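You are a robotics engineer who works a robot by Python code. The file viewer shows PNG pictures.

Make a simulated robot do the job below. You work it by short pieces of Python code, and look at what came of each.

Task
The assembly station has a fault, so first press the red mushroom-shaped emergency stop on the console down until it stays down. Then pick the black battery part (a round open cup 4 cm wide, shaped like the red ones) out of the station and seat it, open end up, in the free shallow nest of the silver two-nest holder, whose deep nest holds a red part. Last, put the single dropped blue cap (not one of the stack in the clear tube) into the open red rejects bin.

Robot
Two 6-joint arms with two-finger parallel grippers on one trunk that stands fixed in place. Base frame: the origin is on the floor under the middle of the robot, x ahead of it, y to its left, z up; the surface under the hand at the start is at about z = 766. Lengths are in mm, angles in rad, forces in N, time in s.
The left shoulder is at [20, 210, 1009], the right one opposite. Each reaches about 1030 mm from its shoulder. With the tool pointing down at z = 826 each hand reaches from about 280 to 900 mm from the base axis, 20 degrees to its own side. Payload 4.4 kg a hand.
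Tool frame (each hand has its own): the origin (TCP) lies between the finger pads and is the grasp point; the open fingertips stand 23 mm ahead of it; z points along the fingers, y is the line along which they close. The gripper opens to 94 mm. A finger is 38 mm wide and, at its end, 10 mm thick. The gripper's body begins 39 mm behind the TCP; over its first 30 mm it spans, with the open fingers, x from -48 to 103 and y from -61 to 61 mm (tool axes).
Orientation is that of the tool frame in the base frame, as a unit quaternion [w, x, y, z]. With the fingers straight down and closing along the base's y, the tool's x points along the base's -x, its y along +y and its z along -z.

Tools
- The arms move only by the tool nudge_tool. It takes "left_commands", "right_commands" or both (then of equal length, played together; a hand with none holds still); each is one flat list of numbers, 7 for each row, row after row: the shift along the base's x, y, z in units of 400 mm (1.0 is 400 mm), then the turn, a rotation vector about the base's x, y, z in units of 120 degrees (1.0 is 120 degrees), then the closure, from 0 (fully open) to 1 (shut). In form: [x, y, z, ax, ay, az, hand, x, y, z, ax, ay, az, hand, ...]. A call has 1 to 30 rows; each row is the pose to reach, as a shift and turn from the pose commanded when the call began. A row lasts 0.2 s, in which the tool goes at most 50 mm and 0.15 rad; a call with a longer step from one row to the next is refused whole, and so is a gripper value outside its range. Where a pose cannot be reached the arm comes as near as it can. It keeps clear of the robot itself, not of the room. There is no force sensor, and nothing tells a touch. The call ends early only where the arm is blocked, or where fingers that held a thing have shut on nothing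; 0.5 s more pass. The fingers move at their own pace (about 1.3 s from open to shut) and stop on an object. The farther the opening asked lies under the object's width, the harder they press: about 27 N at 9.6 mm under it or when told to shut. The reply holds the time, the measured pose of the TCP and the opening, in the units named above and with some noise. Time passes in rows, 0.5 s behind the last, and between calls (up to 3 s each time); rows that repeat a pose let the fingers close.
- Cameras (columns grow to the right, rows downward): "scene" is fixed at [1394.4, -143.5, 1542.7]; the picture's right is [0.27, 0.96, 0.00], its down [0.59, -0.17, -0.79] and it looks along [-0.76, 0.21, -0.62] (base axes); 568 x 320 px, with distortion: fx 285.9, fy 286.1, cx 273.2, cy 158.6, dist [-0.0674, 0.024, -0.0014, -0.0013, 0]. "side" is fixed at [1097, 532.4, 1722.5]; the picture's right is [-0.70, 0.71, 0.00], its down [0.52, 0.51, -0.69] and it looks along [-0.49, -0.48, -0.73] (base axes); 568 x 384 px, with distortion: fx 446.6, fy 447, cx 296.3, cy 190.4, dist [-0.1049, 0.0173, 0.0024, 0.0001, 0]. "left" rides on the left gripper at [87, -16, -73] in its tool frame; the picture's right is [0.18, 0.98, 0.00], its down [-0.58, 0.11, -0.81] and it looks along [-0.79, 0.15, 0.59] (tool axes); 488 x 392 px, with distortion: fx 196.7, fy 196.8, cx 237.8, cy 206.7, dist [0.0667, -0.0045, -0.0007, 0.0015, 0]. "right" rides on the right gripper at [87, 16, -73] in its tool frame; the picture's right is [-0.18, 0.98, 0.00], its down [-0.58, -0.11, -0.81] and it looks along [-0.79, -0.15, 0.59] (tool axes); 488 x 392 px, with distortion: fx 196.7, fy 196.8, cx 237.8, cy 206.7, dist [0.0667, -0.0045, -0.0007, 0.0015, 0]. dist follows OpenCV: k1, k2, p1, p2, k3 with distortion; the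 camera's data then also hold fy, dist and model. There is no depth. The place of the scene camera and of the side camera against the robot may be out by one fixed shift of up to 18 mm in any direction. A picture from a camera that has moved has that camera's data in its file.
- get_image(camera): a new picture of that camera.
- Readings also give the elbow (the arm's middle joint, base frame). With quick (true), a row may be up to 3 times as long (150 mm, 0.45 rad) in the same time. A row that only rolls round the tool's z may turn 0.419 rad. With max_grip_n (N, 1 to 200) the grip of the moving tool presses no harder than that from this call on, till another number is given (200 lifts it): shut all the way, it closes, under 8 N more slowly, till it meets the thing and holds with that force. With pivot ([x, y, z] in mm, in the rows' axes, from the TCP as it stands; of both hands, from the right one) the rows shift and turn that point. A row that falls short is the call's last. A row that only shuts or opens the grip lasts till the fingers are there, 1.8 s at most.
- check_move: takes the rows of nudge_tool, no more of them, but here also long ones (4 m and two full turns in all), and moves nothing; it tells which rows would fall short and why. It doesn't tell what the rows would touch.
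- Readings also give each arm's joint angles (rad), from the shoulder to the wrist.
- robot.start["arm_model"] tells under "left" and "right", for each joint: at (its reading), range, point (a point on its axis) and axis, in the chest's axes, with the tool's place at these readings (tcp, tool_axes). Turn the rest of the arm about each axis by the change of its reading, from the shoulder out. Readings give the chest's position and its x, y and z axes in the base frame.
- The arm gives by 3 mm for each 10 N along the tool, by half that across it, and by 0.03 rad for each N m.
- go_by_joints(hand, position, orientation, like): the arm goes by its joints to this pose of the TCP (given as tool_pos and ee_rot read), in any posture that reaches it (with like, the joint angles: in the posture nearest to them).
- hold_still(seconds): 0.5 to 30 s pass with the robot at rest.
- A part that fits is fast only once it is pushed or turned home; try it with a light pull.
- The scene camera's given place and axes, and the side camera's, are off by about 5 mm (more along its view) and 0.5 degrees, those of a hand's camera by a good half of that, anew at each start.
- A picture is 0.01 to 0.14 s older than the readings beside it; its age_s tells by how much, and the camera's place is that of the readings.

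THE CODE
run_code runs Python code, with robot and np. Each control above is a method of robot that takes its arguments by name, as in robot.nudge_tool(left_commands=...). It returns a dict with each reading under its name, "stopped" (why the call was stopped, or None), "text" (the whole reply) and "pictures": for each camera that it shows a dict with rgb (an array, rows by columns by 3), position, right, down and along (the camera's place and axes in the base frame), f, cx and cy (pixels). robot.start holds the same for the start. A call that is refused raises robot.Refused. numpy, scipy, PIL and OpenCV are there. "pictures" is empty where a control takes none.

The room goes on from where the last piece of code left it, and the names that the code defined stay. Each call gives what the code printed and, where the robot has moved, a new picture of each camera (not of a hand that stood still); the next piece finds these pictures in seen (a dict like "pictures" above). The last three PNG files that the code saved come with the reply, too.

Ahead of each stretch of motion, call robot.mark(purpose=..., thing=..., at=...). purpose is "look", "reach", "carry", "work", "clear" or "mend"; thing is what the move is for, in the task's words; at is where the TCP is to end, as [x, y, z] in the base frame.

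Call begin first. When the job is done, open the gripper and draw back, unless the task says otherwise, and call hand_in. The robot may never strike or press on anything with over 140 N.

Request:
begin()

```text
The code runs in /workdir/runs/start0.
time: 0.0
left_tool_pos: [561.0, 173.6, 1279.1]
left_ee_rot: [0.0, 0.0, 1.0, -0.001]
left_finger_gap: 94.1
left_joint angles: [-0.449, 0.337, 0.0, 1.45, -0.314, 1.511, 0.49]
left_elbow: [193.6, 276.5, 1439.6]
right_tool_pos: [587.8, -233.2, 1226.3]
right_ee_rot: [0.0, 0.0, 1.0, 0.0]
right_finger_gap: 93.8
right_joint angles: [-0.312, 0.354, 0.0, 1.508, -0.337, 1.4, 0.391]
right_elbow: [210.6, -297.3, 1429.0]
chest position: [-0.3, 0.2, 1007.9]
chest axes: [[1.0, 0.0, 0.0], [0.0, 1.0, 0.0], [0.0, 0.0, 1.0]]
at 0 s; pictures: scene, right, left, side
```

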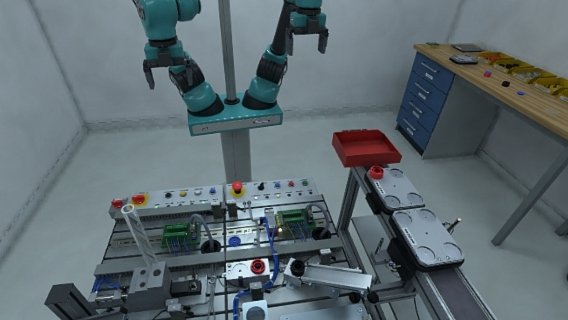

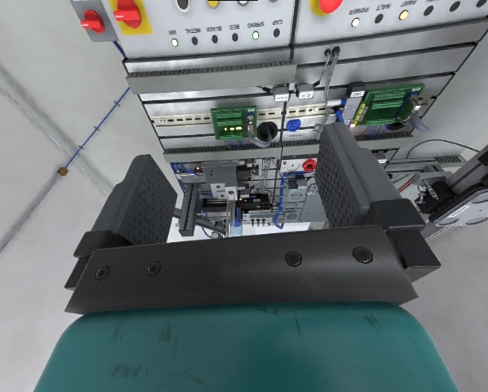

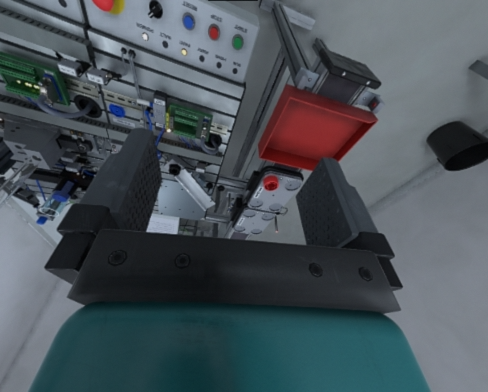

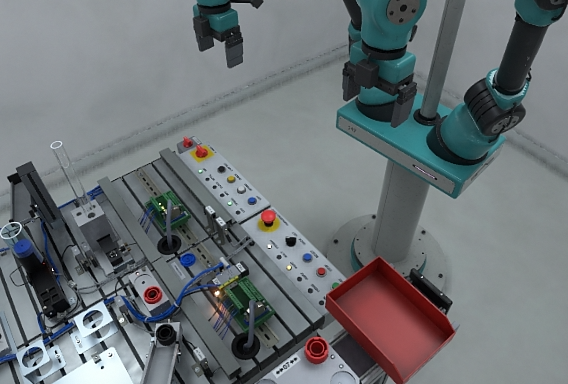

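```python
import cv2, json
from PIL import Image
S=robot.start
print(S.keys())
print(S['text'])
print(json.dumps(S['arm_model'],default=lambda o:np.asarray(o).tolist()))
for k,p in S['pictures'].items():
    print(k,{a:(b if a!='rgb' else b.shape) for a,b in p.items()})
def crop(p,box,s,name):
    im=Image.fromarray(np.asarray(p['rgb']).astype(np.uint8)).crop(box)
    im=im.resize((im.width*s,im.height*s),Image.BICUBIC); im.save(name)
P0=S['pictures']
crop(P0['scene'],(180,110,480,320),4,'a.png')
crop(P0['side'],(100,180,400,384),4,'b.png')
crop(P0['left'],(80,0,400,250),4,'c.png')
```

```text
dict_keys(['stopped', 'text', 'time', 'left_tool_pos', 'left_ee_rot', 'left_finger_gap', 'left_joint angles', 'left_elbow', 'right_tool_pos', 'right_ee_rot', 'right_finger_gap', 'right_joint angles', 'right_elbow', 'chest position', 'chest axes', 'pictures', 'arm_model'])
time: 0.0
left_tool_pos: [561.0, 173.6, 1279.1]
left_ee_rot: [0.0, 0.0, 1.0, -0.001]
left_finger_gap: 94.1
left_joint angles: [-0.449, 0.337, 0.0, 1.45, -0.314, 1.511, 0.49]
left_elbow: [193.6, 276.5, 1439.6]
right_tool_pos: [587.8, -233.2, 1226.3]
right_ee_rot: [0.0, 0.0, 1.0, 0.0]
right_finger_gap: 93.8
right_joint angles: [-0.312, 0.354, 0.0, 1.508, -0.337, 1.4, 0.391]
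right_elbow: [210.6, -297.3, 1429.0]
chest position: [-0.3, 0.2, 1007.9]
chest axes: [[1.0, 0.0, 0.0], [0.0, 1.0, 0.0], [0.0, 0.0, 1.0]]
{"left": {"at": [-0.44785, 0.33772, 0.0, 1.45072, -0.31398, 1.51198, 0.49096], "range": [[-2.25147, 2.25147], [-1.46608, 2.05949], [0.0, 0.0], [0.03491, 2.56563], [-2.86234, 2.86234], [-2.00713, 2.00713], [-3.00197, 3.00197]], "point": [[20.0, 148.4, -167.7], [20.0, 209.6, 0.0], [61.9, 236.1, 131.2], [194.5, 277.5, 430.4], [306.8, 231.8, 462.5], [561.9, 175.4, 447.9], [561.9, 175.3, 377.9]], "axis": [[0.0, 0.3429, 0.9394], [0.433, 0.8467, -0.3091], [0.0, 0.0, 0.0], [0.433, 0.8467, -0.3091], [-0.8801, 0.4712, 0.0579], [0.4719, 0.8816, -0.0008], [-0.0005, 0.0011, 1.0]], "slides": [false, false, false, false, false, false, false], "tcp": [561.9, 175.2, 270.9], "tool_axes": [[-1.0, 0.0006, -0.0005], [0.0006, 1.0, -0.0011], [0.0005, -0.0011, -1.0]]}, "right": {"at": [-0.31189, 0.35448, 0.0, 1.50814, -0.33755, 1.40045, 0.39008], "range": [[-2.25147, 2.25147], [-1.46608, 2.05949], [0.0, 0.0], [0.03491, 2.56563], [-2.86234, 2.86234], [-2.00713, 2.00713], [-3.00197, 3.00197]], "point": [[20.0, -148.4, -167.7], [20.0, -209.6, 0.0], [66.3, -240.7, 128.7], [211.1, -297.2, 419.7], [330.4, -262.9, 437.7], [586.8, -233.8, 395.0], [586.8, -233.8, 325.0]], "axis": [[0.0, 0.3429, -0.9394], [-0.3069, 0.894, 0.3264], [0.0, 0.0, 0.0], [-0.3069, 0.894, 0.3264], [0.9115, 0.3748, -0.1696], [-0.3803, 0.9249, 0.0], [0.0, 0.0, -1.0]], "slides": [false, false, false, false, false, false, false], "tcp": [586.8, -233.8, 218.0], "tool_axes": [[-1.0, 0.0, 0.0], [0.0, 1.0, 0.0], [0.0, 0.0, -1.0]]}}
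scene {'position': array([1394.4, -143.5, 1542.7]), 'right': array([0.2723, 0.9622, 0.    ]), 'down': array([ 0.5946, -0.1683, -0.7863]), 'along': array([-0.7565,  0.2141, -0.6179]), 'f': 285.9, 'cx': 273.2, 'cy': 158.6, 'fy': 286.1, 'dist': array([-0.0674,  0.024 , -0.0014, -0.0013,  0.    ]), 'model': 'radial', 'age_s': 0.089, 'rgb': (320, 568, 3)}
right {'position': array([ 500.7, -216.2, 1300.6]), 'right': array([ 1.840e-01,  9.829e-01, -5.000e-04]), 'down': array([ 0.5813, -0.1084,  0.8064]), 'along': array([ 0.7926, -0.1486, -0.5913]), 'f': 196.7, 'cx': 237.8, 'cy': 206.7, 'fy': 196.8, 'dist': array([ 0.0667, -0.0045, -0.0007,  0.0015,  0.    ]), 'model': 'radial', 'age_s': 0.109, 'rgb': (392, 488, 3)}
left {'position': array([ 474.3,  160.5, 1352. ]), 'right': array([-1.834e-01,  9.830e-01, -8.000e-04]), 'down': array([0.5806, 0.109 , 0.8068]), 'along': array([ 0.7933,  0.1475, -0.5907]), 'f': 196.7, 'cx': 237.8, 'cy': 206.7, 'fy': 196.8, 'dist': array([ 0.0667, -0.0045, -0.0007,  0.0015,  0.    ]), 'model': 'radial', 'age_s': 0.119, 'rgb': (392, 488, 3)}
side {'position': array([1097. ,  532.4, 1722.5]), 'right': array([-0.7038,  0.7104,  0.    ]), 'down': array([ 0.5174,  0.5126, -0.6852]), 'along': array([-0.4868, -0.4822, -0.7284]), 'f': 446.6, 'cx': 296.3, 'cy': 190.4, 'fy': 447.0, 'dist': array([-1.049e-01,  1.730e-02,  2.400e-03,  1.000e-04,  0.000e+00]), 'model': 'radial', 'age_s': 0.102, 'rgb': (384, 568, 3)}
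at 0 s; pictures: a.png, b.png, c.png
```

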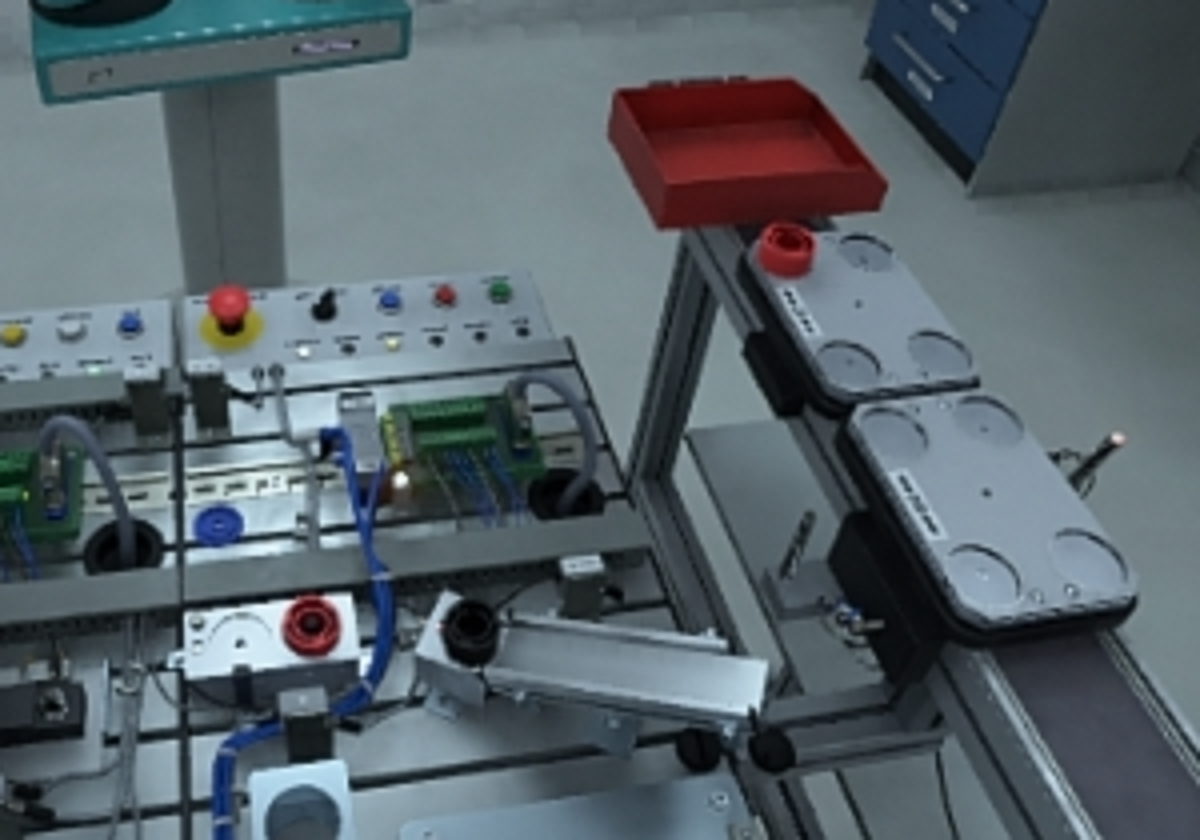

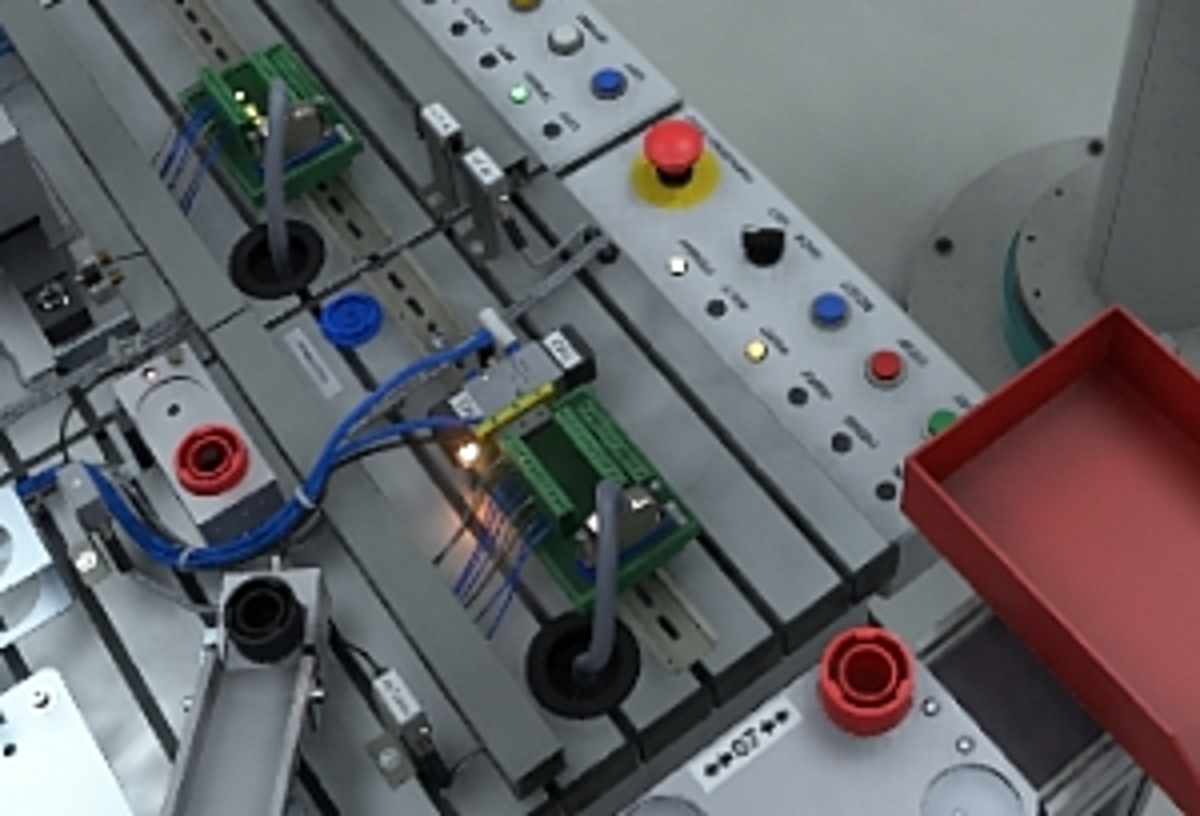

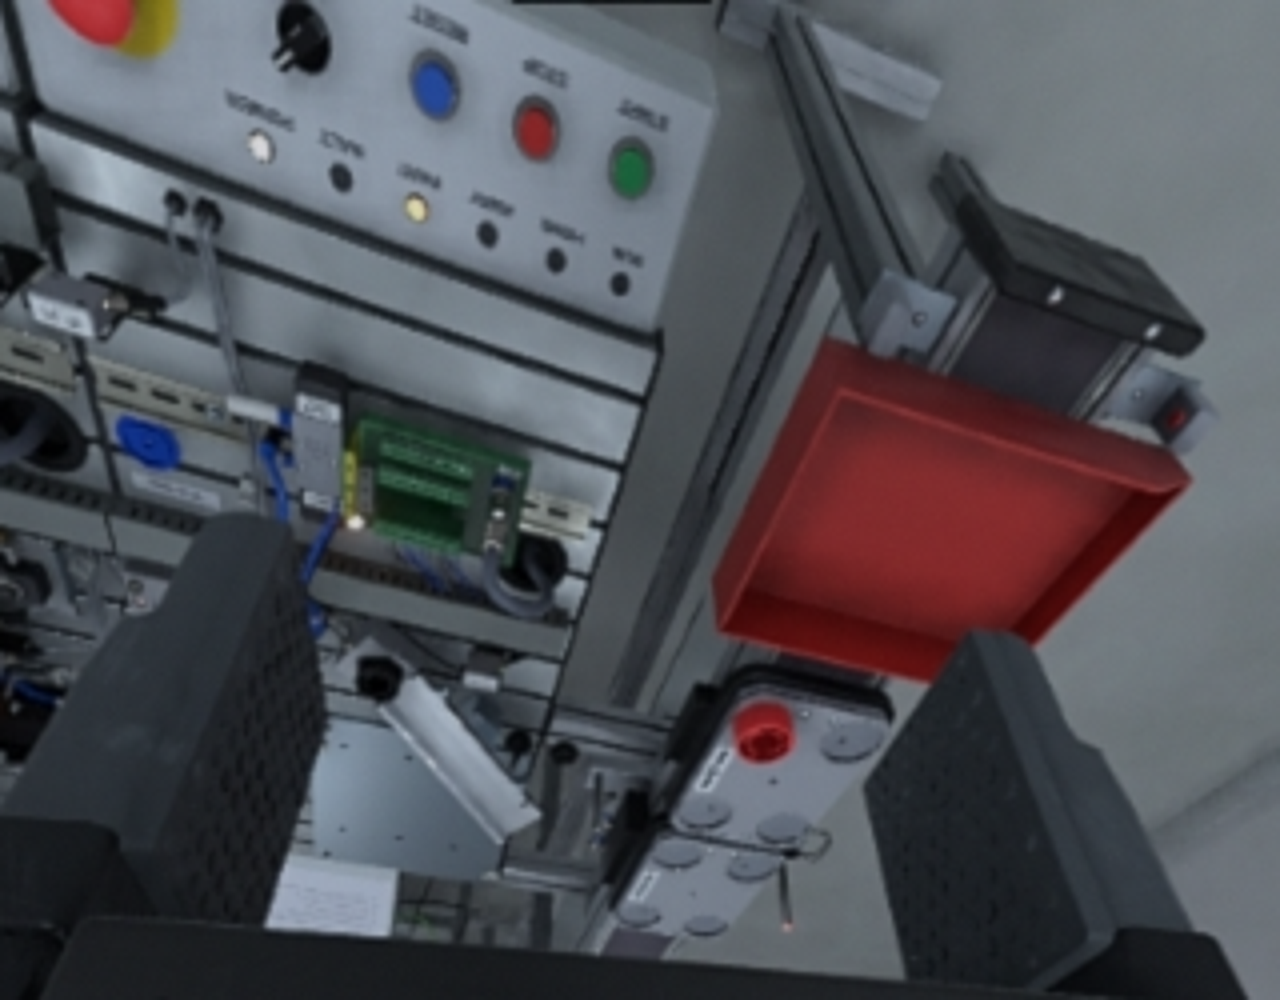

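```python
from scipy.spatial.transform import Rotation as Rot
from PIL import ImageDraw
def Kof(p): return np.array([[p['f'],0,p['cx']],[0,p['fy'],p['cy']],[0,0,1.]])
def Rof(p): return np.array([p['right'],p['down'],p['along']],float)
def ray(p,uv):
    n=cv2.undistortPointsIter(np.array([[uv]],float),Kof(p),np.array(p['dist'],float),None,None,(3,100,1e-9))[0,0]
    d=Rof(p).T@np.array([n[0],n[1],1.]); return np.array(p['position'],float),d/np.linalg.norm(d)
def proj(p,X):
    X=np.atleast_2d(np.array(X,float)); c=(X-np.array(p['position']))@Rof(p).T
    return cv2.projectPoints(c,np.zeros(3),np.zeros(3),Kof(p),np.array(p['dist'],float))[0][:,0]
def onz(p,uv,z):
    o,d=ray(p,uv); return o+d*(z-o[2])/d[2]
def tri(obs):
    A=np.zeros((3,3));b=np.zeros(3);rs=[]
    for p,uv in obs:
        o,d=ray(p,uv);M=np.eye(3)-np.outer(d,d);A+=M;b+=M@o;rs.append((o,M))
    X=np.linalg.solve(A,b)
    return X.round(1),[round(float(np.linalg.norm(M@(X-o))),1) for o,M in rs]
def gcrop(p,box,s,step=10,gain=1.0):
    a=np.asarray(p['rgb']).astype(float)
    if gain!=1: a=255*(a/255)**(1/gain)
    im=Image.fromarray(a.clip(0,255).astype(np.uint8)).crop(box)
    im=im.resize((im.width*s,im.height*s),Image.BICUBIC)
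    d=ImageDraw.Draw(im)
    for u in range((box[0]+step-1)//step*step,box[2],step):
        x=(u-box[0]+.5)*s; d.line([(x,0),(x,8)],fill=(255,255,0)); d.text((x+2,8),str(u),fill=(255,255,0))
    for v in range((box[1]+step-1)//step*step,box[3],step):
        y=(v-box[1]+.5)*s; d.line([(0,y),(8,y)],fill=(255,255,0)); d.text((10,y-5),str(v),fill=(255,255,0))
    return im
gcrop(P0['scene'],(210,170,330,300),9).save('a.png')
gcrop(P0['side'],(120,240,220,360),9).save('b.png')
gcrop(P0['right'],(240,0,380,190),6).save('c.png')
```

```text
at 0 s; pictures: a.png, b.png, c.png
```

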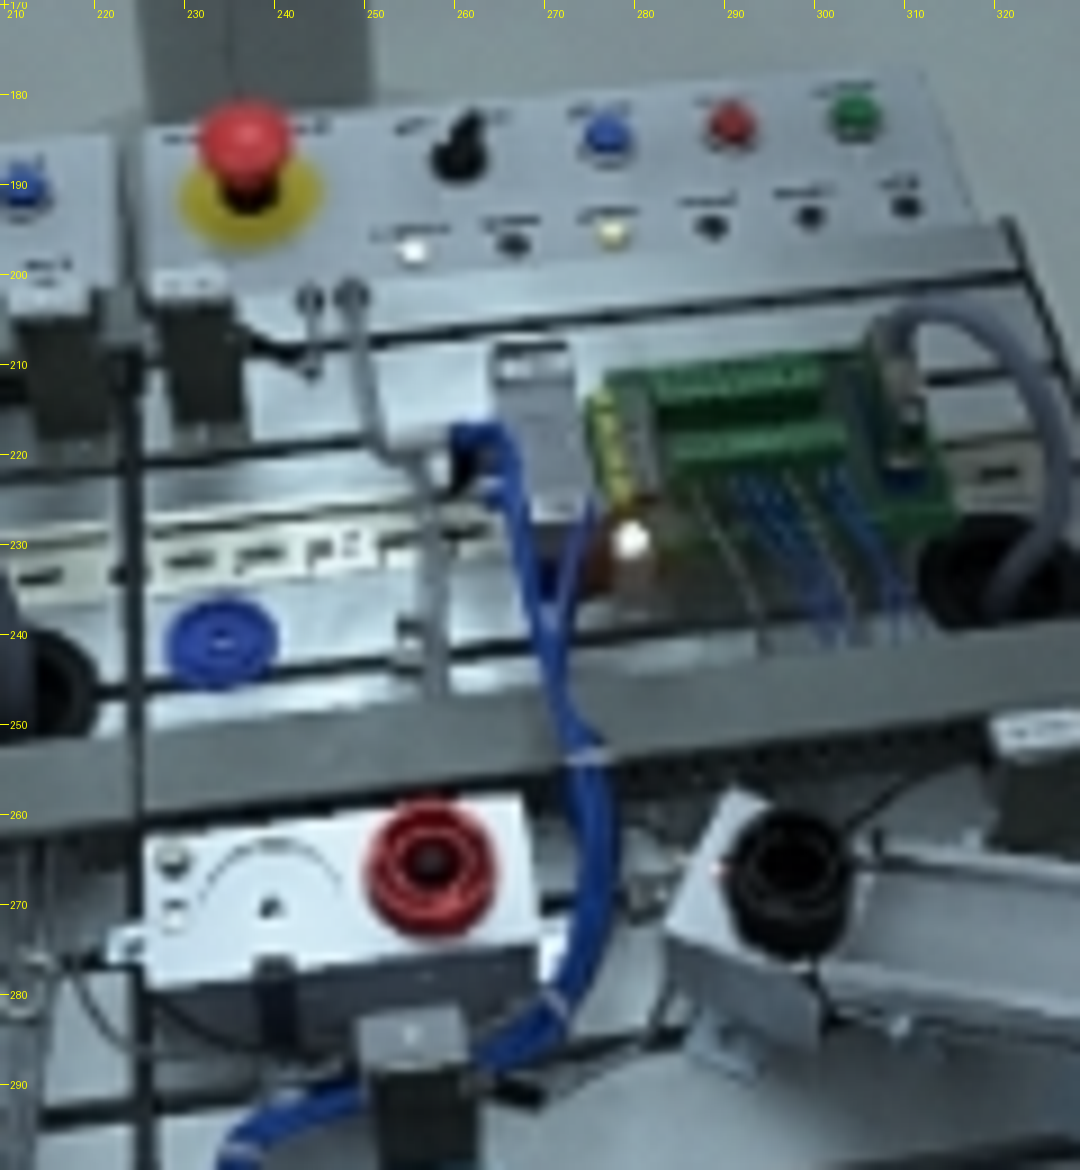

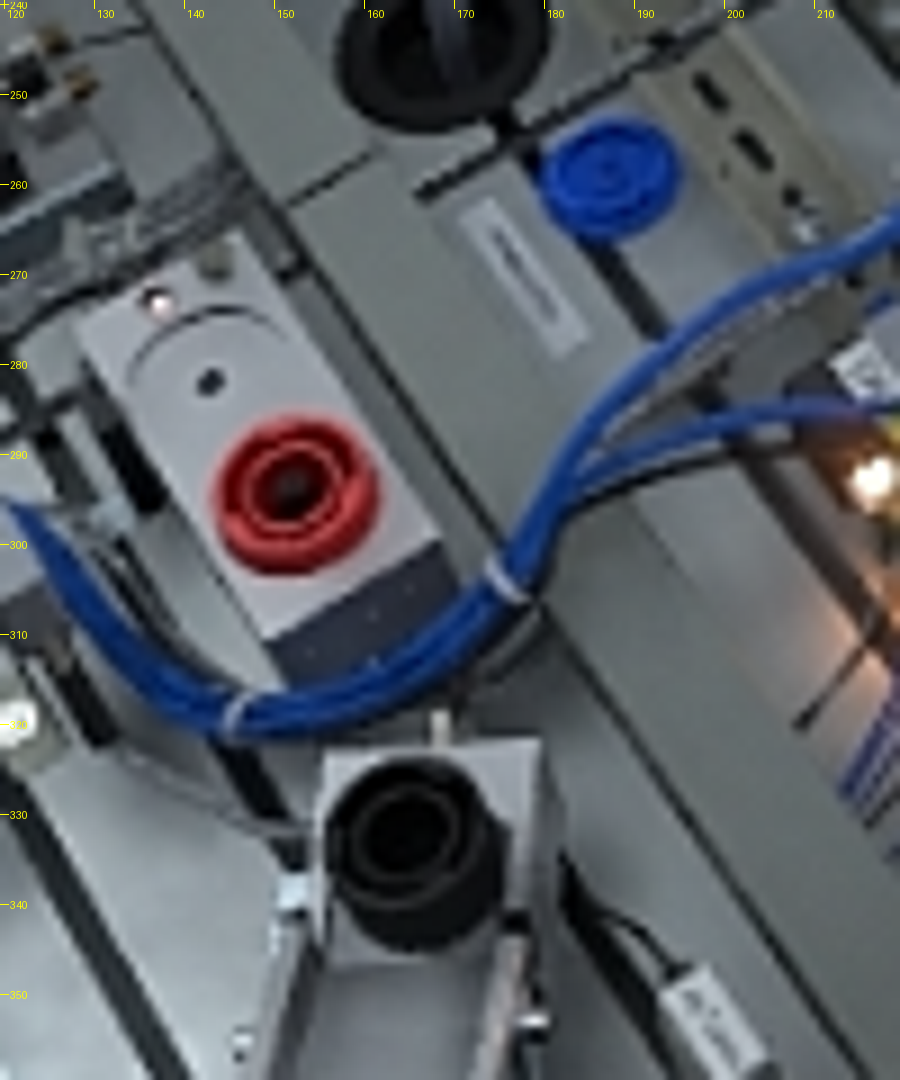

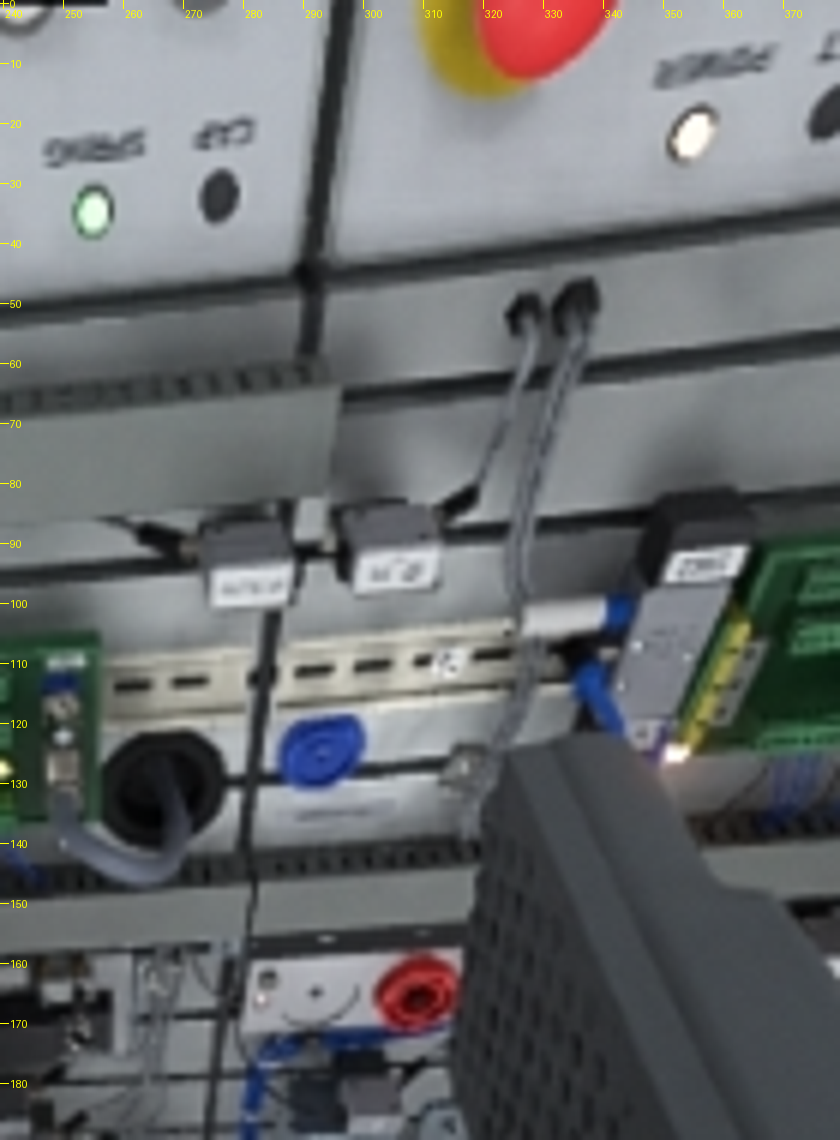

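```python
gcrop(P0['side'],(230,185,350,315),8).save('a.png')
gcrop(P0['left'],(85,0,255,130),7).save('b.png')
gcrop(P0['left'],(90,100,230,220),8,gain=1.4).save('c.png')
```

```text
at 0 s; pictures: a.png, b.png, c.png
```

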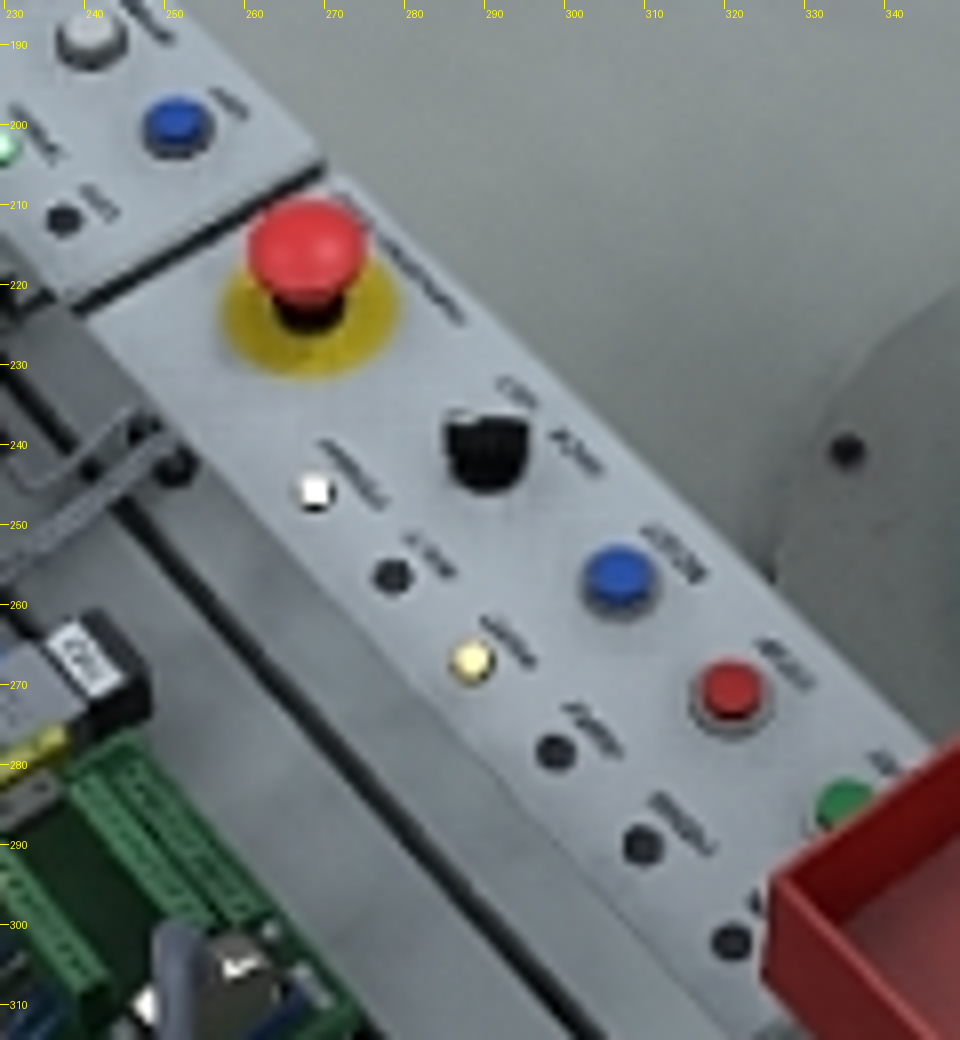

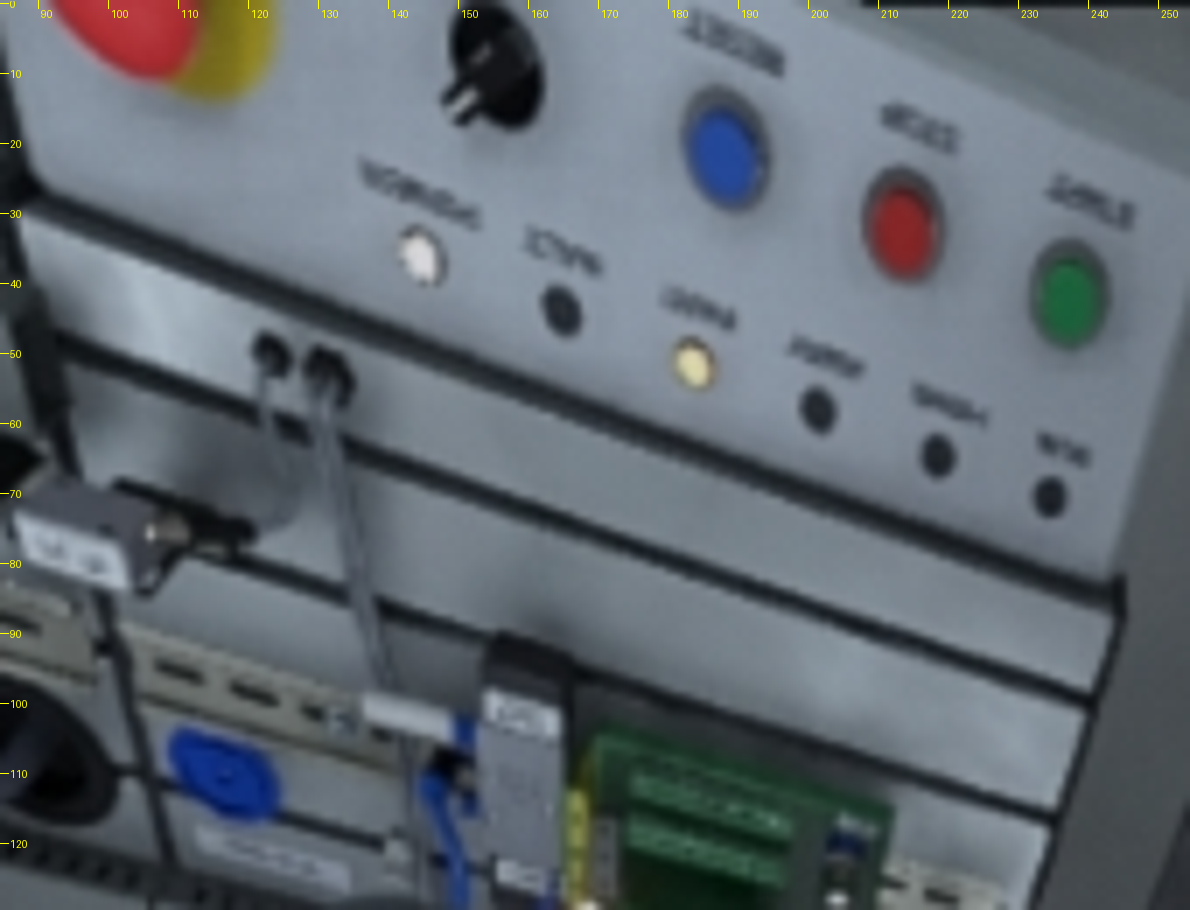

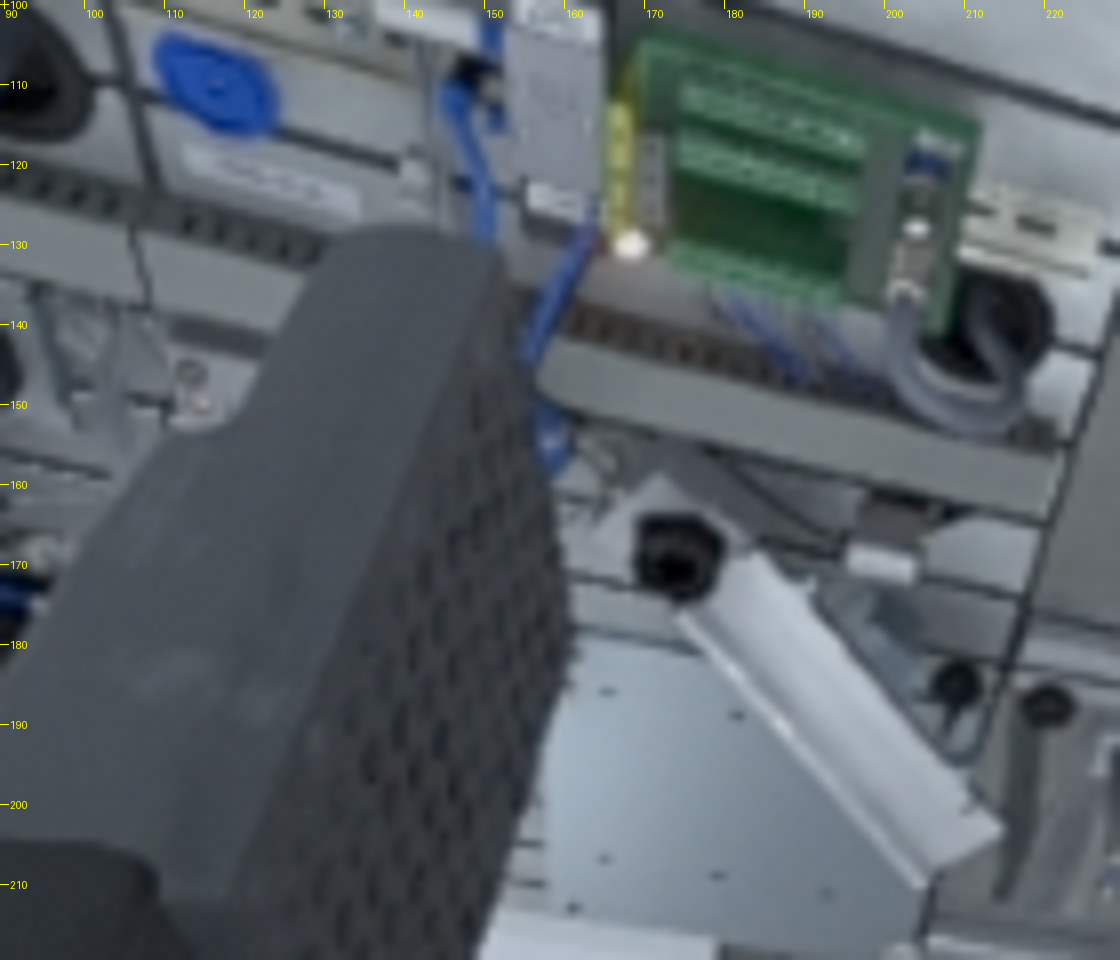

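```python
from scipy.optimize import least_squares
views={k+'0':(k,P0[k]) for k in P0}
OBS={
'scene0':dict(power=(255.4,197.4),fault=(266.5,196.6),part=(277.5,195.3),L4=(288.6,194.6),L5=(299.6,193.5),L6=(310.3,192.4),reset=(276.9,184.2),stop=(290.7,183.2),start=(304.5,182.1),cap=(234.2,240.7),oled=(279.6,229.3),nest=(239.6,270.3),red=(257.4,265.3),black=(297.5,265.7),estop=(236.7,184.8),hled=(228.8,271.2),hscrew=(228.8,265.4),yellow=(237.4,191.5)),
'side0':dict(power=(268.9,245.9),fault=(278.6,256.6),part=(288.4,267.1),L4=(298.9,278.5),L5=(309.9,290.2),L6=(321,302.4),reset=(306.9,256.1),stop=(321,270.6),estop=(267.9,215.4),capLED=(237.5,212),cap=(187.4,258.8),nest=(142.8,281.9),red=(152.1,293.6),black=(164.6,331.7),oled=(216.5,292.9),hled=(137.2,272.9),hscrew=(143.4,268.6),yellow=(268.3,223.3)),
'left0':dict(power=(144.6,36.2),fault=(164.8,43.9),part=(183.5,51.5),L4=(201.4,58.2),L5=(218.5,64.6),L6=(234.5,70.5),reset=(187.9,21.6),stop=(213.5,32.5),start=(237.2,42.2),cap=(116.5,110.5),oled=(168.3,130),black=(174.1,170.2),hled=(114.6,150.1),hscrew=(113.3,146.4)),
'right0':dict(power=(354.8,21.7),capLED=(276,32.2),cap=(293.2,125),nest=(292.2,164.8),red=(309.5,165.5),oled=(352.3,124.8),hled=(283.2,165.8),hscrew=(284.2,162.5))}
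CAMS=['scene','side','left','right']
CORR={c:np.zeros(6) for c in CAMS}; SH=np.zeros(3)
def fix(cam,p,corr=None,sh=None):
    c=(CORR if corr is None else corr)[cam]; s=SH if sh is None else sh
    R=Rof(p); U,_,Vt=np.linalg.svd(R); R=U@Vt
    q=dict(p); q['position']=np.array(p['position'])+R.T@c[:3]+(s if cam in('scene','side') else 0)
    R2=Rot.from_rotvec(c[3:]).as_matrix()@R
    q['right'],q['down'],q['along']=R2
    return q
def BA(verbose=True):
    global CORR,SH,PT
    names=sorted({n for o in OBS.values() for n in o if sum(n in oo for oo in OBS.values())>1})
    X0=[tri([(views[v][1],o[n]) for v,o in OBS.items() if n in o])[0] for n in names]
    def un(x): return {c:x[6*i:6*i+6] for i,c in enumerate(CAMS)},x[24:27],dict(zip(names,x[27:].reshape(-1,3)))
    def res(x):
        co,sh,pt=un(x); r=[]
        for v,o in OBS.items():
            cam,p=views[v]; q=fix(cam,p,co,sh); ns=[n for n in o if n in pt]
            r+=list(((proj(q,[pt[n] for n in ns])-np.array([o[n] for n in ns]))/(0.4 if cam in('scene','side') else 0.5)).ravel())
        for c in CAMS:
            k=1 if c in('scene','side') else .55
            r+=list(co[c][:3]/(np.array([3,3,5])*k))+list(co[c][3:]/(0.006*k))
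        r+=list(sh/8); return np.array(r)
    s=least_squares(res,np.r_[np.zeros(27),np.ravel(X0)],x_scale='jac',loss='soft_l1',f_scale=2)
    CORR,SH,PT=un(s.x)
    sd=np.sqrt(np.diag(np.linalg.inv(s.jac.T@s.jac)))[27:].reshape(-1,3)
    if verbose:
        print('cost',s.cost,'shift',SH.round(1))
        for c in CAMS: print(c,CORR[c][:3].round(1),np.degrees(CORR[c][3:]).round(2))
        for n,e in zip(names,sd): print(n,PT[n].round(1),e.round(1),[round(float(np.linalg.norm(proj(fix(*views[v]),PT[n])[0]-o[n])),1) for v,o in OBS.items() if n in o])
BA()
```

```text
cost 6.276593962877066 shift [-0.2 -4.7 -5.4]
scene [-0.6  0.   1.6] [-0.11  0.42  0.43]
side [-0.5  0.5  0.1] [-0.12  0.3  -0.08]
left [ 0.5 -0.1 -0.4] [ 0.   -0.01 -0.09]
right [-0.2  0.3  0.3] [ 0.05  0.09 -0.06]
L4 [673.4 108.1 769.1] [2.5 2.1 4.6] [0.1, 0.1, 0.0]
L5 [678.2 150.1 768.9] [2.6 2.2 4.6] [0.2, 0.1, 0.1]
L6 [683.2 191.4 768.2] [2.6 2.3 4.7] [0.1, 0.1, 0.1]
black [998.6  27.9 832.8] [3.8 2.2 3.9] [0.3, 0.3, 0.3]
cap [ 839.4 -123.5  787.4] [3.1 2.1 4.2] [0.1, 0.1, 0.1, 0.3]
capLED [ 641.4 -165.1  770.4] [2.4 2.1 4.8] [0.1, 0.1]
estop [606.6 -74.4 802.4] [2.9 2.4 4.9] [0.1, 0.1]
fault [663.4  25.2 769.7] [2.5 2.  4.6] [0.1, 0.1, 0.1]
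hled [ 958.3 -154.4  818.2] [3.6 2.2 4. ] [0.2, 0.1, 0.2, 0.3]
hscrew [ 941.7 -152.   821. ] [3.5 2.2 4. ] [0.1, 0.1, 0.1, 0.1]
nest [ 961.6 -125.6  815.2] [3.6 2.2 4. ] [0.2, 0.2, 0.1]
oled [854.1  20.4 813.5] [3.1 2.  4. ] [0.2, 0.3, 0.3, 0.3]
part [668.5  66.4 770.6] [2.5 2.  4.6] [0.1, 0.1, 0.0]
power [658.6 -16.5 771.3] [2.4 2.  4.4] [0.2, 0.1, 0.1, 0.1]
red [964.9 -75.6 825.6] [3.6 2.1 3.9] [0.1, 0.0, 0.2]
reset [614.5  79.  775.8] [2.3 2.  4.7] [0.0, 0.1, 0.1]
start [627.7 188.1 772.2] [2.5 2.4 5.1] [0.0, 0.0]
stop [621.  133.5 774.4] [2.4 2.1 4.7] [0.2, 0.1, 0.1]
yellow [607.2 -74.8 768.7] [2.9 2.4 5.2] [0.0, 0.0]
at 0 s; pictures: none, as the robot has not moved
```

```python
def avg(cam,n=6):
    ps=[robot.get_image(camera=cam)['pictures'][cam] for _ in range(n)]
    q=dict(ps[0]); q['rgb']=np.mean([p['rgb'] for p in ps],0)
    for k in('position','right','down','along'): q[k]=np.mean([p[k] for p in ps],0)
    return q
A0={c:avg(c,4) for c in CAMS}
for c in CAMS: print(c,A0[c]['position'],A0[c]['along'])
AM=S['arm_model']; CH=np.array([0,0,1008.5])
def fk(h,q,full=False):
    m=AM[h]; R=np.eye(3); t=np.zeros(3); pts=[]
    for i in range(7):
        a=np.array(m['axis'][i],float); p=np.array(m['point'][i],float)
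        pts.append(R@p+t+CH)
        if i==2: continue
        Ri=Rot.from_rotvec(a/np.linalg.norm(a)*(q[i]-m['at'][i])).as_matrix()
        t=t+R@(p-Ri@p); R=R@Ri
    out=R@np.array(m['tcp'])+t+CH, R@np.array(m['tool_axes']).T
    return out+(pts,) if full else out
IDX=[0,1,3,4,5,6]
def ik(h,pos,R,q0):
    rg=np.array(AM[h]['range'])[IDX]
    def f(x):
        q=np.zeros(7);q[IDX]=x;p,Q=fk(h,q)
        return np.r_[p-pos,200*Rot.from_matrix(Q@R.T).as_rotvec()]
    s=least_squares(f,np.clip(np.array(q0)[IDX],rg[:,0]+1e-3,rg[:,1]-1e-3),bounds=(rg[:,0],rg[:,1]))
    q=np.zeros(7);q[IDX]=s.x
    return q,float(np.linalg.norm(s.fun))
for e in [0.035,0.1,0.2,0.3,0.4,0.5,0.6,1,2,2.56]:
    q=np.array(AM['left']['at']);q[3]=e
    _,_,pts=fk('left',q,True); print(e,np.linalg.norm(pts[5]-pts[1]).round(1))
gcrop(A0['scene'],(200,220,390,320),7,gain=1.2).save('a.png')
gcrop(A0['side'],(60,230,260,384),6,gain=1.2).save('b.png')
gcrop(A0['side'],(300,0,460,140),7,gain=1.5).save('c.png')
```

```text
scene [1394.4 -143.5 1542.7] [-0.7565  0.2141 -0.6179]
side [1097.   532.4 1722.5] [-0.4868 -0.4822 -0.7284]
left [ 474.3  160.5 1352. ] [ 0.7933  0.1475 -0.5907]
right [ 500.7 -216.2 1300.6] [ 0.7926 -0.1486 -0.5913]
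0.035 842.7
0.1 845.3
0.2 847.5
0.3 847.6
0.4 845.6
0.5 841.6
0.6 835.5
1 790.9
2 552.4
2.56 360.3
at 0 s; pictures: a.png, b.png, c.png
```

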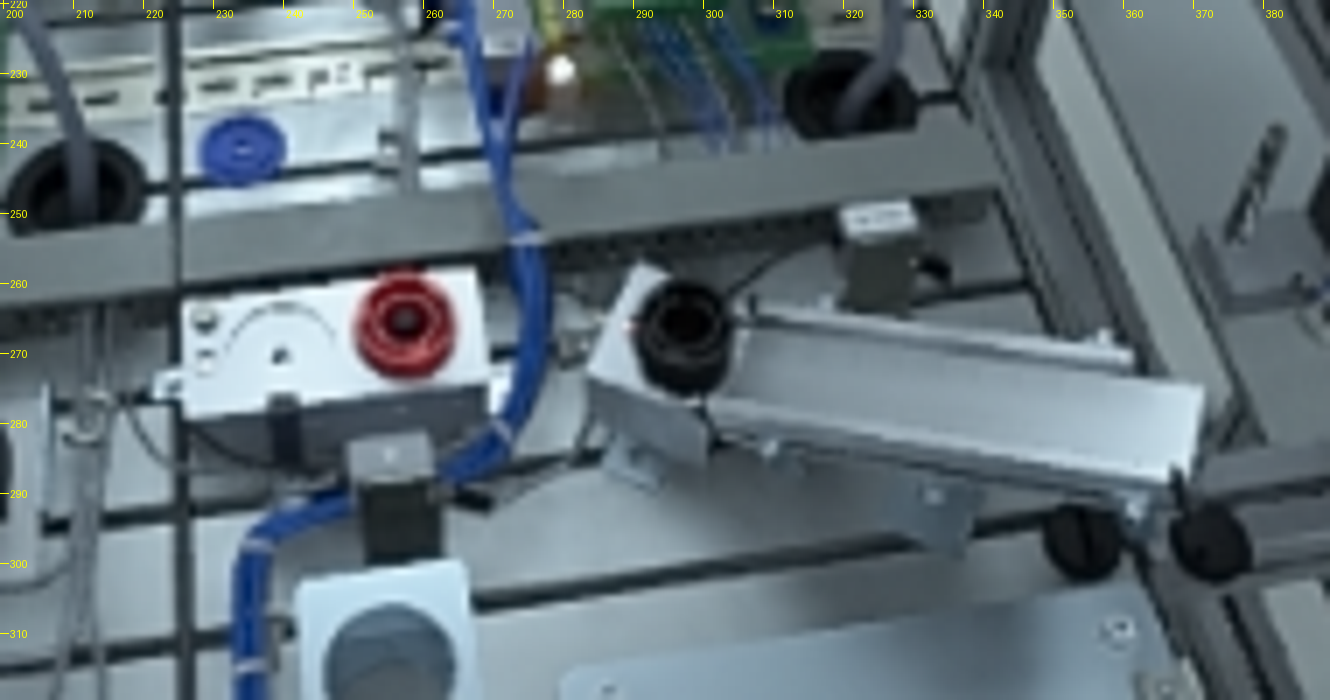

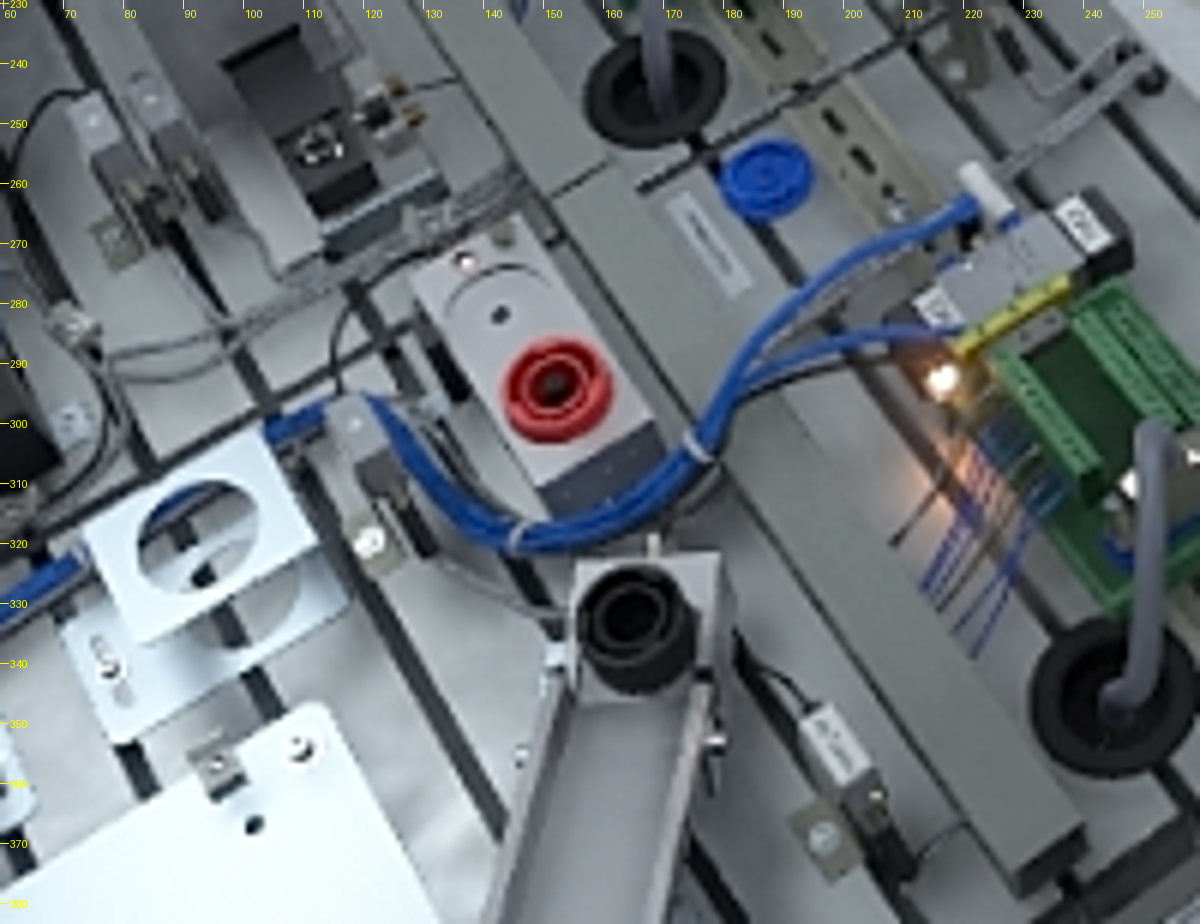

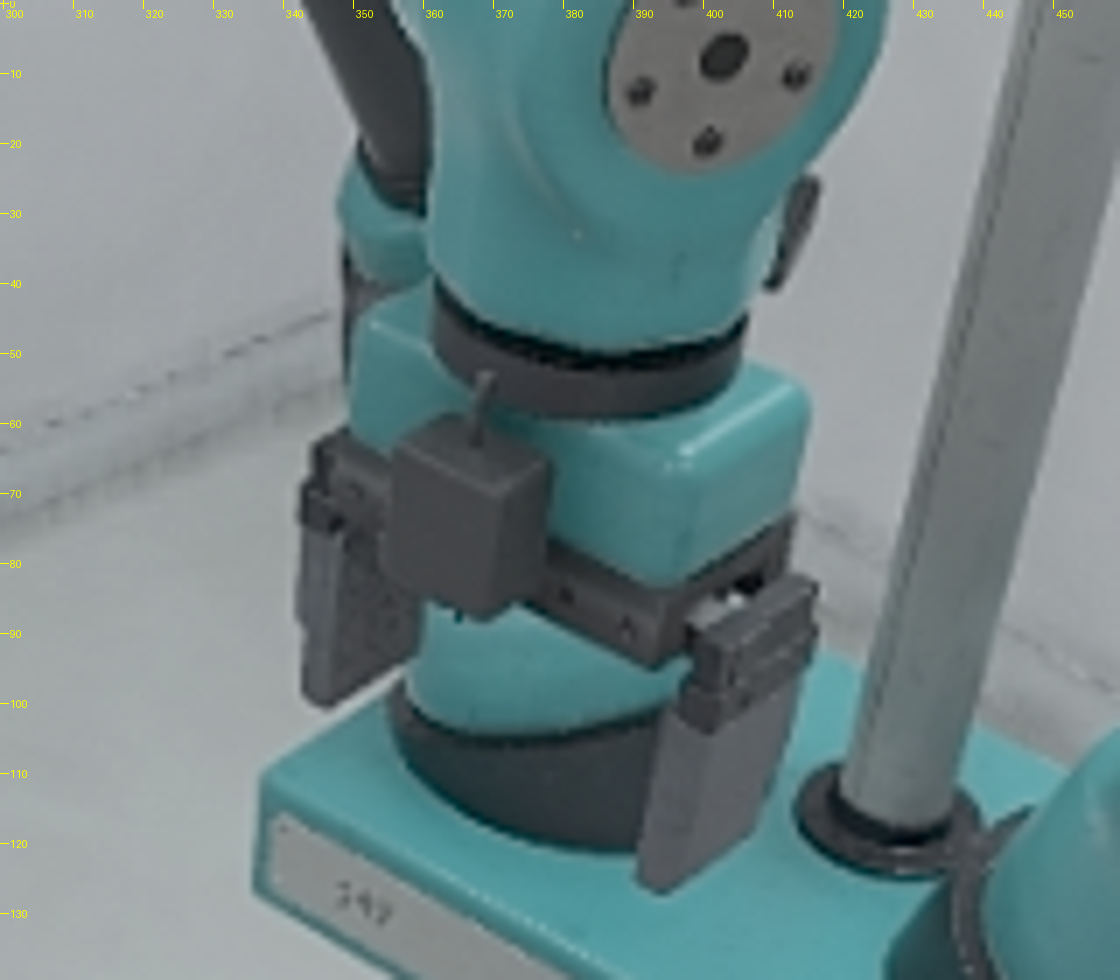

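```python
def q2R(q): return Rot.from_quat([q[1],q[2],q[3],q[0]]).as_matrix()
def R2q(R): q=Rot.from_matrix(R).as_quat(); return [float(q[3]),float(q[0]),float(q[1]),float(q[2])]
def overlay(im,p,box,s,lines,col=(255,0,255)):
    d=ImageDraw.Draw(im)
    for L in lines:
        uv=(proj(p,L)-np.array(box[:2])+.5)*s
        if len(uv)==1: d.ellipse([uv[0,0]-3,uv[0,1]-3,uv[0,0]+3,uv[0,1]+3],outline=col)
        else: d.line([tuple(x) for x in uv],fill=col)
    return im
def ortho(p,o,ex,ey,xr,yr,s=6,gain=1.0,step=10):
    xs=np.arange(xr[0],xr[1],1/s); ys=np.arange(yr[0],yr[1],1/s)
    X,Y=np.meshgrid(xs,ys); W=np.array(o,float)+X.reshape(-1,1)*np.array(ex)+Y.reshape(-1,1)*np.array(ey)
    c=(W-p['position'])@Rof(p).T; x=c[:,0]/c[:,2]; y=c[:,1]/c[:,2]; r2=x*x+y*y; k1,k2,p1,p2,_=p['dist']
    g=1+k1*r2+k2*r2*r2; u=p['f']*(x*g+2*p1*x*y+p2*(r2+2*x*x))+p['cx']; v=p['fy']*(y*g+p1*(r2+2*y*y)+2*p2*x*y)+p['cy']
    u[c[:,2]<=0]=-99
    a=cv2.remap(np.asarray(p['rgb']).astype(np.float32),u.reshape(X.shape).astype(np.float32),v.reshape(X.shape).astype(np.float32),cv2.INTER_CUBIC).clip(0,255)
    im=Image.fromarray((255*(a/255)**(1/gain)).astype(np.uint8)); d=ImageDraw.Draw(im)
    gx=range(int(np.ceil(xr[0]/step))*step,int(xr[1]),step); gy=range(int(np.ceil(yr[0]/step))*step,int(yr[1]),step)
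    for a_ in gx: d.text(((a_-xr[0])*s-6,0),str(a_),fill=(255,255,0))
    for b_ in gy: d.text((0,(b_-yr[0])*s-5),str(b_),fill=(255,255,0))
    for a_ in gx:
        for b_ in gy:
            x,y=(a_-xr[0])*s,(b_-yr[0])*s; d.line([x-2,y,x+2,y],fill=(255,255,0)); d.line([x,y-2,x,y+2],fill=(255,255,0))
    return im
def hcat(ims):
    W=sum(i.width for i in ims);H=max(i.height for i in ims);o=Image.new('RGB',(W,H));x=0
    for i in ims:o.paste(i,(x,0));x+=i.width
    return o
T=np.array(S['left_tool_pos']);R=q2R(S['left_ee_rot'])
hcat([ortho(P0['left'],T+R[:,1]*s*47,R[:,0],R[:,2],(-40,40),(-50,40),7,1.8) for s in(1,-1)]).save('a.png')
sd=fix('side',A0['side']); sc=fix('scene',A0['scene'])
hcat([ortho(sd,T+R[:,1]*y,R[:,0],R[:,2],(-60,60),(-100,40),5,1.6) for y in(57,-47)]).save('b.png')
def s2(x,y): return (200+x/7-.5,220+y/7-.5)
def d2(x,y): return (60+x/6-.5,230+y/6-.5)
for n,a,b in [('tie1',(526,238),(697,445)),('tie2',(503,430),(516,535)),('hold_c1',(474,267),(652,419)),('hold_c2',(489,383),(537,486)),('hold_c3',(186,417),(411,275)),('hold_c4',(183,298),(518,214)),('tray1',(642,262),(720,553)),('tray2',(587,371),(576,560)),('sens',(390,455),(354,424)),('sens2',(879,216),(833,745)),('duct_end',(1000,186),(1012,874)),('duct_end2',(975,118),(1083,822)),('hose0',(462,35),(970,205))]:
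    print(n,tri([(sc,s2(*a)),(sd,d2(*b))]))
hcat([ortho(p,(0,0,780),(0,1,0),(1,0,0),(-220,60),(680,1080),2.5,1.2,20) for p in(sc,sd)]).save('c.png')
```

```text
tie1 (array([939.3, -19.2, 821.3]), [0.8, 0.8])
tie2 (array([1007.8,  -47.3,  802.6]), [0.6, 0.6])
hold_c1 (array([944.7, -42.5, 817.9]), [0.8, 0.8])
hold_c2 (array([993.3, -49.8, 815.8]), [0.6, 0.6])
hold_c3 (array([ 978.2, -165.3,  816.8]), [0.0, 0.0])
hold_c4 (array([ 930.5, -158.4,  820.1]), [1.5, 1.5])
tray1 (array([959.9,  23.2, 819.3]), [0.5, 0.5])
tray2 (array([999.9, -12.2, 818.5]), [0.6, 0.6])
sens (array([1032.4,  -95.9,  853. ]), [0.0, 0.0])
sens2 (array([976.4, 118.6, 836.3]), [0.1, 0.1])
duct_end (array([957.7, 185.5, 806.8]), [1.2, 1.2])
duct_end2 (array([927.4, 189.1, 811.1]), [1.0, 1.0])
hose0 (array([809.9, -23. , 816.4]), [13.8, 13.8])
at 0 s; pictures: a.png, b.png, c.png
```

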